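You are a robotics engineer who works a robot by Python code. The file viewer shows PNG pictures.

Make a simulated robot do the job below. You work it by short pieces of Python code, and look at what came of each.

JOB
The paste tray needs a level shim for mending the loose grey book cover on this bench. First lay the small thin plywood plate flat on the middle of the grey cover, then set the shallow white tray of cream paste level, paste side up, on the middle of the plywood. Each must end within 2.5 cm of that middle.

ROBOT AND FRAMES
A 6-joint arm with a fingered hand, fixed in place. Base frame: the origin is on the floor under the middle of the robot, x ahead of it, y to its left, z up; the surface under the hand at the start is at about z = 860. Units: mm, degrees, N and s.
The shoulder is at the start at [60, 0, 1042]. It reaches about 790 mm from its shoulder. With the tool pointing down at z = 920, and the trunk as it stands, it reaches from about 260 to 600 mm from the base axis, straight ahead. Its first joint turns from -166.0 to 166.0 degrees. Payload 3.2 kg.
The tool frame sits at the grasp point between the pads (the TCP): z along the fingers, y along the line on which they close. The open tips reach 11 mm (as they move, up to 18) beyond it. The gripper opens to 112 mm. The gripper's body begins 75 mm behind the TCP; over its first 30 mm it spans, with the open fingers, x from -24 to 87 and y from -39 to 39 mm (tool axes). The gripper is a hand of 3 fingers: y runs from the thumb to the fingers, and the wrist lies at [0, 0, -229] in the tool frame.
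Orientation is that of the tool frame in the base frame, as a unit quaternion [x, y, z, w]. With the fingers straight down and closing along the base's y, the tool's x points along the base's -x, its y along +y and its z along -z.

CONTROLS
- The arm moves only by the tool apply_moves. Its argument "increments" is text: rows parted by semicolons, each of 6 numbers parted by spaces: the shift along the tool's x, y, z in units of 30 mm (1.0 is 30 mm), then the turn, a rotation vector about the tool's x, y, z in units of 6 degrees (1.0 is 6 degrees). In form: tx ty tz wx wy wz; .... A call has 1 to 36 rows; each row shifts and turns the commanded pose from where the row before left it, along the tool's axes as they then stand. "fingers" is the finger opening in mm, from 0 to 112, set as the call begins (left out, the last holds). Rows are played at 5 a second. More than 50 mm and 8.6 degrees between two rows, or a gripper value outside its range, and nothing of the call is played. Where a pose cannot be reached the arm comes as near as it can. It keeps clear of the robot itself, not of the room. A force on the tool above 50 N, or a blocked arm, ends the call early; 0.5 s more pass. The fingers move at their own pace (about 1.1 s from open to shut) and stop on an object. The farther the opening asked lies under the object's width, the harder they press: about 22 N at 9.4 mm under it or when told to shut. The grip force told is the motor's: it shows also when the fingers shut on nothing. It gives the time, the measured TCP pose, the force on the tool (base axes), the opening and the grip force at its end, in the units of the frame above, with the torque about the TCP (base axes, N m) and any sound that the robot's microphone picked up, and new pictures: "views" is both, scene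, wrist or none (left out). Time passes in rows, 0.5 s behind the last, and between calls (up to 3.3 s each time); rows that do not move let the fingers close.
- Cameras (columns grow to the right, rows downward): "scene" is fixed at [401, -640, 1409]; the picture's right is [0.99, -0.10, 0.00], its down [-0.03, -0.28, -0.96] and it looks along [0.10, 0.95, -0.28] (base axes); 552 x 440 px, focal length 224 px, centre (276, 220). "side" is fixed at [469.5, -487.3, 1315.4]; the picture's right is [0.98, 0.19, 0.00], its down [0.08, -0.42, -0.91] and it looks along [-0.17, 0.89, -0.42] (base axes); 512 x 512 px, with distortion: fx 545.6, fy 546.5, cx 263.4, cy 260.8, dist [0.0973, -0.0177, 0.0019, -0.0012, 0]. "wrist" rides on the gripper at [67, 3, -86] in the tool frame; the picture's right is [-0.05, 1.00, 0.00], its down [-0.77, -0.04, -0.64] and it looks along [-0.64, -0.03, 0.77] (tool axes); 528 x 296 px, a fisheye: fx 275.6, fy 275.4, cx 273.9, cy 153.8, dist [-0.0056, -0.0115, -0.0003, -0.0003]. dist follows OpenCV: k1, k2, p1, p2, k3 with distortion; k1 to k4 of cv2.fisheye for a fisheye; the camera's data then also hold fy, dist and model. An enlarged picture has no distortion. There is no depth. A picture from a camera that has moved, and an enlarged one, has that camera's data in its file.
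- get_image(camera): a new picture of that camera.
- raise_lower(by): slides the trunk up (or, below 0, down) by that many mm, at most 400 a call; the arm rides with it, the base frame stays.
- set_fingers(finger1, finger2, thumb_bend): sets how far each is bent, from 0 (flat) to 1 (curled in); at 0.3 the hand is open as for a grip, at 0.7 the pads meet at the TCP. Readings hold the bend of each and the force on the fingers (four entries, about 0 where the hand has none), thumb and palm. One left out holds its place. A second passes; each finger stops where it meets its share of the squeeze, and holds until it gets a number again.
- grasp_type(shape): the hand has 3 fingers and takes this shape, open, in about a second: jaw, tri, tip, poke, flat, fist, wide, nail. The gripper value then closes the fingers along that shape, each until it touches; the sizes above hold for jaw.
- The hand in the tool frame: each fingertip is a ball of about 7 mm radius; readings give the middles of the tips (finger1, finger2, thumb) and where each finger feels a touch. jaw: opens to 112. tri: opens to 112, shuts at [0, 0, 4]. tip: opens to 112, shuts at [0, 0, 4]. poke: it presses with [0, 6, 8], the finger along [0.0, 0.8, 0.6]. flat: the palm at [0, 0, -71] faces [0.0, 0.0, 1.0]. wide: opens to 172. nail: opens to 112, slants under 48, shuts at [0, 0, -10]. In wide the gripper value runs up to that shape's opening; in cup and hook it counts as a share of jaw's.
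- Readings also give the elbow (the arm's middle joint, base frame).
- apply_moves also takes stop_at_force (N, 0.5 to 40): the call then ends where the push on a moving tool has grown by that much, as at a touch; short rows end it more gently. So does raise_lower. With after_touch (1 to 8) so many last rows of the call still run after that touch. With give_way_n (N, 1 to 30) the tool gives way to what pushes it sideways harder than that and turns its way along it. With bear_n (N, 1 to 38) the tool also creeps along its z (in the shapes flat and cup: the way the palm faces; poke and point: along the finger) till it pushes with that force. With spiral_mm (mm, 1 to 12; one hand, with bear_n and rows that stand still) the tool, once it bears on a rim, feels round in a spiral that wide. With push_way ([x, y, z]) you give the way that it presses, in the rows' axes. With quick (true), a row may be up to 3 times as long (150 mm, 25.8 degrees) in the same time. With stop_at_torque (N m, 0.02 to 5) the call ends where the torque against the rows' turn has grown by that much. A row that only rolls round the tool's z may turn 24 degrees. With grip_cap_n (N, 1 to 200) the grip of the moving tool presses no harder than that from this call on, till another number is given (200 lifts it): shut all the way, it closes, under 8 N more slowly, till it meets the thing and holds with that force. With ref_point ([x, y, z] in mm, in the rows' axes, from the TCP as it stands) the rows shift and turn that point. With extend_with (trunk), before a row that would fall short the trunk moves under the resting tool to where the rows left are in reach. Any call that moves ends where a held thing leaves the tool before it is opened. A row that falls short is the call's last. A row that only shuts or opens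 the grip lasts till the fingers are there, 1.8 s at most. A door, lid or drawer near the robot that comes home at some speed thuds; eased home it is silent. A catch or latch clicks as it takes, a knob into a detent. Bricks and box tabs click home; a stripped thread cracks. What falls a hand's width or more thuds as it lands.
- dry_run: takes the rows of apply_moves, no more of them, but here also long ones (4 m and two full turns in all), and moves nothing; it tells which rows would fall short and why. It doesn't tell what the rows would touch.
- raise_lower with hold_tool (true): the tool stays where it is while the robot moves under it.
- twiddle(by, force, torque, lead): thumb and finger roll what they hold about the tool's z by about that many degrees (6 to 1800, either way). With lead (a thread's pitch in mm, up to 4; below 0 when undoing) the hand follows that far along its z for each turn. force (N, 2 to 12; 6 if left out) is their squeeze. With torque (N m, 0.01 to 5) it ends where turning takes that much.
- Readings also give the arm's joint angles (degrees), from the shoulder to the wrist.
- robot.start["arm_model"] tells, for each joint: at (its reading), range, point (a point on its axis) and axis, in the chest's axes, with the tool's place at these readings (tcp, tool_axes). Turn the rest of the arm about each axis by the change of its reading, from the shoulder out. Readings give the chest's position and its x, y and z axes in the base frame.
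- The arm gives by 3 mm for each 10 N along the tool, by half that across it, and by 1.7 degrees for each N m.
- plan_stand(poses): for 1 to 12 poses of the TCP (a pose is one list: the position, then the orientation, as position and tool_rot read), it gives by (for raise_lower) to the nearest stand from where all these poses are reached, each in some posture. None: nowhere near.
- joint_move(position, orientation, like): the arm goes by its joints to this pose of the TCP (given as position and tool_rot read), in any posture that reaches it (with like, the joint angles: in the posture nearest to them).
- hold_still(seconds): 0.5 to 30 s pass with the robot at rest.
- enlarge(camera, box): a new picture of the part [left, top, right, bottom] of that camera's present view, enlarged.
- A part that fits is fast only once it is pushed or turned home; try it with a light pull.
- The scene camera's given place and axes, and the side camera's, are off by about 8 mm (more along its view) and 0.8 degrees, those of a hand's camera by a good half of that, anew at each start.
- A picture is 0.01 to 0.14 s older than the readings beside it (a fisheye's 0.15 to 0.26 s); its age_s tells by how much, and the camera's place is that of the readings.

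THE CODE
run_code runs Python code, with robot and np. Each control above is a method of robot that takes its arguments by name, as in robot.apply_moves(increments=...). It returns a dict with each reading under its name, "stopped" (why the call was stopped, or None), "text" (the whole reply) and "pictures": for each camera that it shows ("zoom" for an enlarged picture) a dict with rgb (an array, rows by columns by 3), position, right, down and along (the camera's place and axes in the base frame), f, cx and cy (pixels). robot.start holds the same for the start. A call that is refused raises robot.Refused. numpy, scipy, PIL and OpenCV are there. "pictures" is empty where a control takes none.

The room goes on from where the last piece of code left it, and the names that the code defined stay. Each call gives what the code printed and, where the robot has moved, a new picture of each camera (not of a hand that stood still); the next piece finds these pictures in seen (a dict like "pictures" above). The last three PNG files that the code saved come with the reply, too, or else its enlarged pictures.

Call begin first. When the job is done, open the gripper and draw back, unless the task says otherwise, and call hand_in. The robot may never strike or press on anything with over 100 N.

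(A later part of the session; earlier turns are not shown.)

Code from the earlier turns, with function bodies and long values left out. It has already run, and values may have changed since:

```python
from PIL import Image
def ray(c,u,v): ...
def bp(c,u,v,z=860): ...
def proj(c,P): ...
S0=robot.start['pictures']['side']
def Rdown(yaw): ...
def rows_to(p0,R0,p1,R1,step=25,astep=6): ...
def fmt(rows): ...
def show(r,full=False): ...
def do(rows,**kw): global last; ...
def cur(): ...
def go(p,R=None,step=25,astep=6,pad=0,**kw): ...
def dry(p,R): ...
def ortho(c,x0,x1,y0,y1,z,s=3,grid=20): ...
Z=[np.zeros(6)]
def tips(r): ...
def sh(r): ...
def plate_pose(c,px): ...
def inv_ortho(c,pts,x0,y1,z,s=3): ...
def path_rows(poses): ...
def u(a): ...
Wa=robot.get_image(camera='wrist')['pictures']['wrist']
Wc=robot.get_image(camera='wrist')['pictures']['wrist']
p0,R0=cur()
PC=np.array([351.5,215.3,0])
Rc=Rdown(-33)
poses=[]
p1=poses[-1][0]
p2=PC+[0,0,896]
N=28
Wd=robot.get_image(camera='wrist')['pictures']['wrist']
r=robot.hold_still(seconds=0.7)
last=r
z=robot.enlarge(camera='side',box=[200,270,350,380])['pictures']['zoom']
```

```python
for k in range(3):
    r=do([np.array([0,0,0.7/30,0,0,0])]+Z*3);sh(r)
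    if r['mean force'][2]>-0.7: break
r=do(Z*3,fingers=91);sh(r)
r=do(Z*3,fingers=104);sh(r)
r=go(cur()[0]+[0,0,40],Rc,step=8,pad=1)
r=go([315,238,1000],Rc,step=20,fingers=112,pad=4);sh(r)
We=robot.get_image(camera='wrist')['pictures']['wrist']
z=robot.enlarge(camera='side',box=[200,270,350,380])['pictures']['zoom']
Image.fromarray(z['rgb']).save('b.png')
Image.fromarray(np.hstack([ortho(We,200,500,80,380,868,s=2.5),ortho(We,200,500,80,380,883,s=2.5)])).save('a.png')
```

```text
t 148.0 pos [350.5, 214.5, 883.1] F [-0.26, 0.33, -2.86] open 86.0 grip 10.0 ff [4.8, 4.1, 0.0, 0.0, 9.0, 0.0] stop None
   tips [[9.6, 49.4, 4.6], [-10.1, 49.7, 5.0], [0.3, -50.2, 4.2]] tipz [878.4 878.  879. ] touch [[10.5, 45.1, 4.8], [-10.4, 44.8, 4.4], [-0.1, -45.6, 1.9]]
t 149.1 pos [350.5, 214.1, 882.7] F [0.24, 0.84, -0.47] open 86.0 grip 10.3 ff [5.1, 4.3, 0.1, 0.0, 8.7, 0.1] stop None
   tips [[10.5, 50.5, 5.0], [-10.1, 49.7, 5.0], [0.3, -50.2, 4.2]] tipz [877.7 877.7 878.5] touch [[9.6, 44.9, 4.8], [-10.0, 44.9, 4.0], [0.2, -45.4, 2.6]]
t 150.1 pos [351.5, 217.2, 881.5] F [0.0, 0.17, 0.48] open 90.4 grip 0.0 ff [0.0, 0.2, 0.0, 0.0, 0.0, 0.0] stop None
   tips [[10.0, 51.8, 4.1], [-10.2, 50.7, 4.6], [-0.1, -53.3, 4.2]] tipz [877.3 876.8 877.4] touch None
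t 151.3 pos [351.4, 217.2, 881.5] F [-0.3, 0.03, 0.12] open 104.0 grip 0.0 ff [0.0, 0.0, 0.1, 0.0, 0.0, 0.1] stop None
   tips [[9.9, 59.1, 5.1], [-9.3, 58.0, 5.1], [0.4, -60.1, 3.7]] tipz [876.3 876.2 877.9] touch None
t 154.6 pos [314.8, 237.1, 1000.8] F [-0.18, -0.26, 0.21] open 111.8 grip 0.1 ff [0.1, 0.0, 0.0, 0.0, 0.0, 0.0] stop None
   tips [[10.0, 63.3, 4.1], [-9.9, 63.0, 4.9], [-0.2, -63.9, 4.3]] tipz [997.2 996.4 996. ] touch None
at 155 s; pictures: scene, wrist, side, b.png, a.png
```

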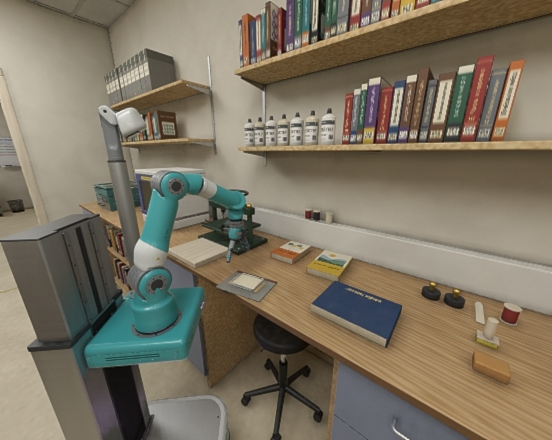

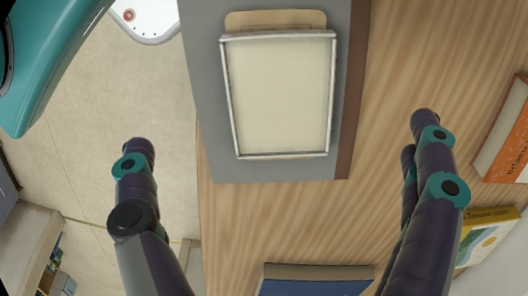

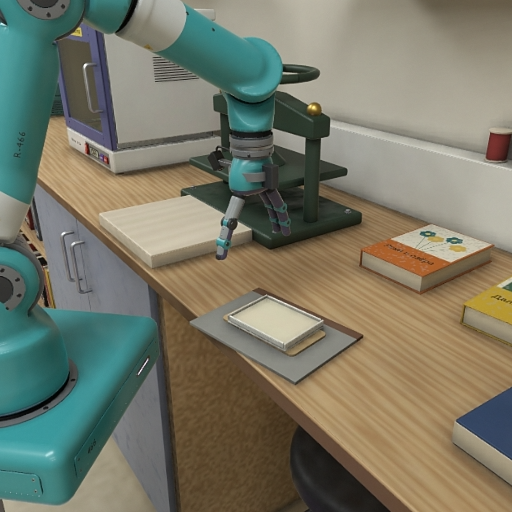

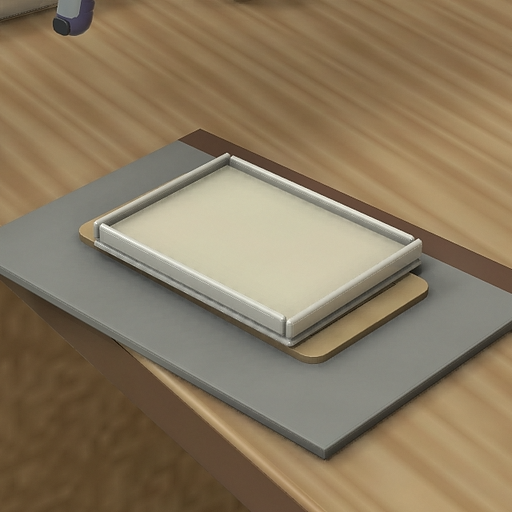

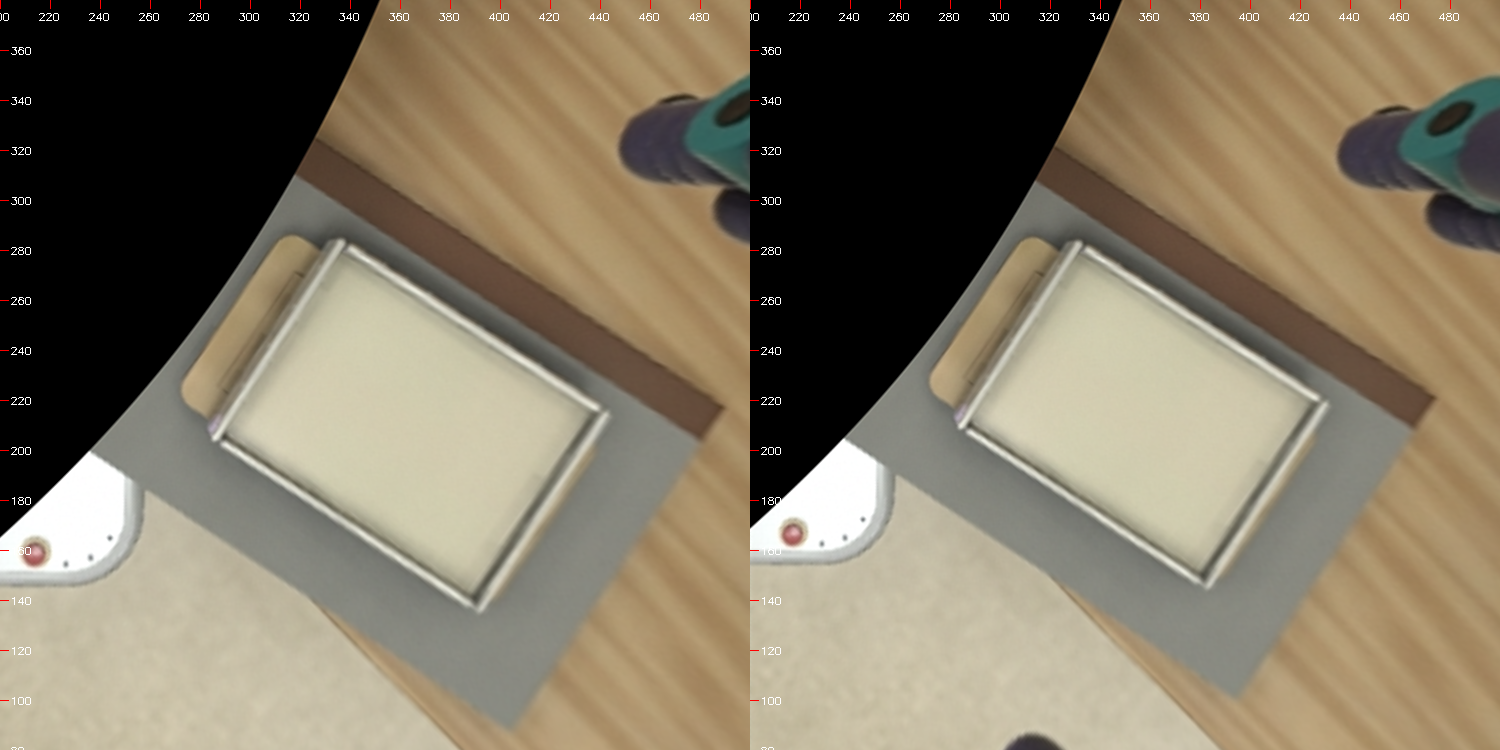

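```python
print(dry([150,300,1044],Rdown(0)))
r=go([150,300,1044],Rdown(0),step=20,pad=2)
r=robot.hold_still(seconds=3);last=r;sh(r)
Sf=robot.get_image(camera='side')['pictures']['side']
Image.fromarray(np.hstack([S0['rgb'],Sf['rgb']])).save('a.png')
z=robot.enlarge(camera='side',box=[200,270,350,380])['pictures']['zoom']
Image.fromarray(z['rgb']).save('b.png')
```

```text
every row is in reach
fingertips at the last pose, as now bent (base frame): [[141.0, 363.0, 1040.0], [161.0, 363.0, 1039.0], [150.0, 236.0, 1040.0]]
t 160.1 pos [150.3, 300.3, 1043.7] F [0.0, -0.16, 0.1] open 111.8 grip 0.1 ff [0.0, 0.0, 0.0, 0.0, 0.0, 0.0] stop None
   tips [[10.0, 63.3, 4.1], [-9.9, 63.0, 4.9], [-0.2, -63.9, 4.3]] tipz [1039.7 1038.9 1039.3] touch None
at 160 s; pictures: scene, wrist, side, a.png, b.png
```

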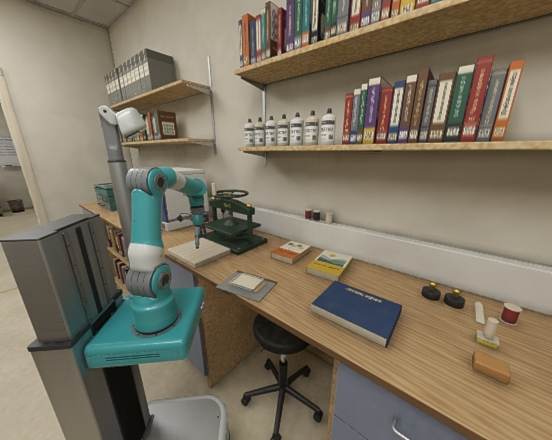

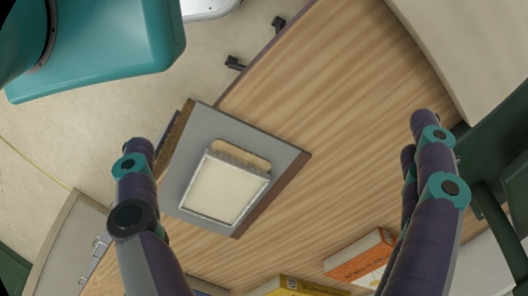

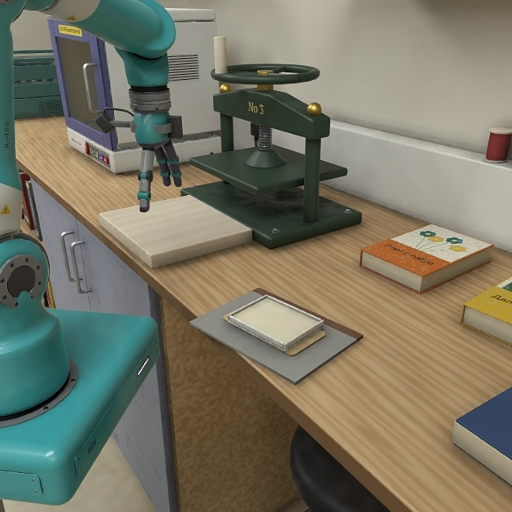

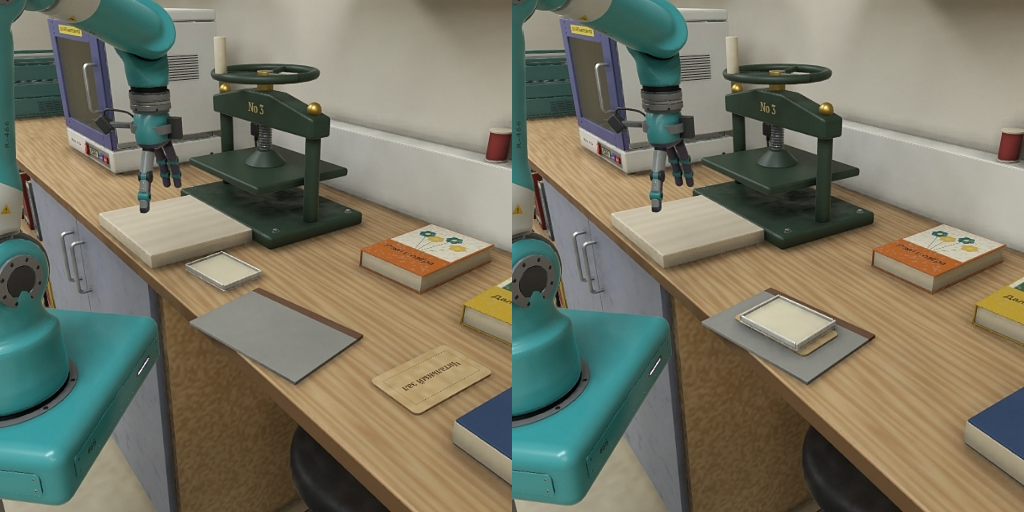

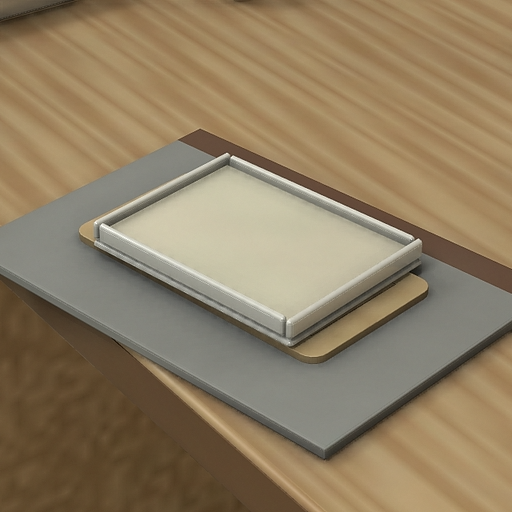

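Request:
hand_in()

```text
Handed in.
```

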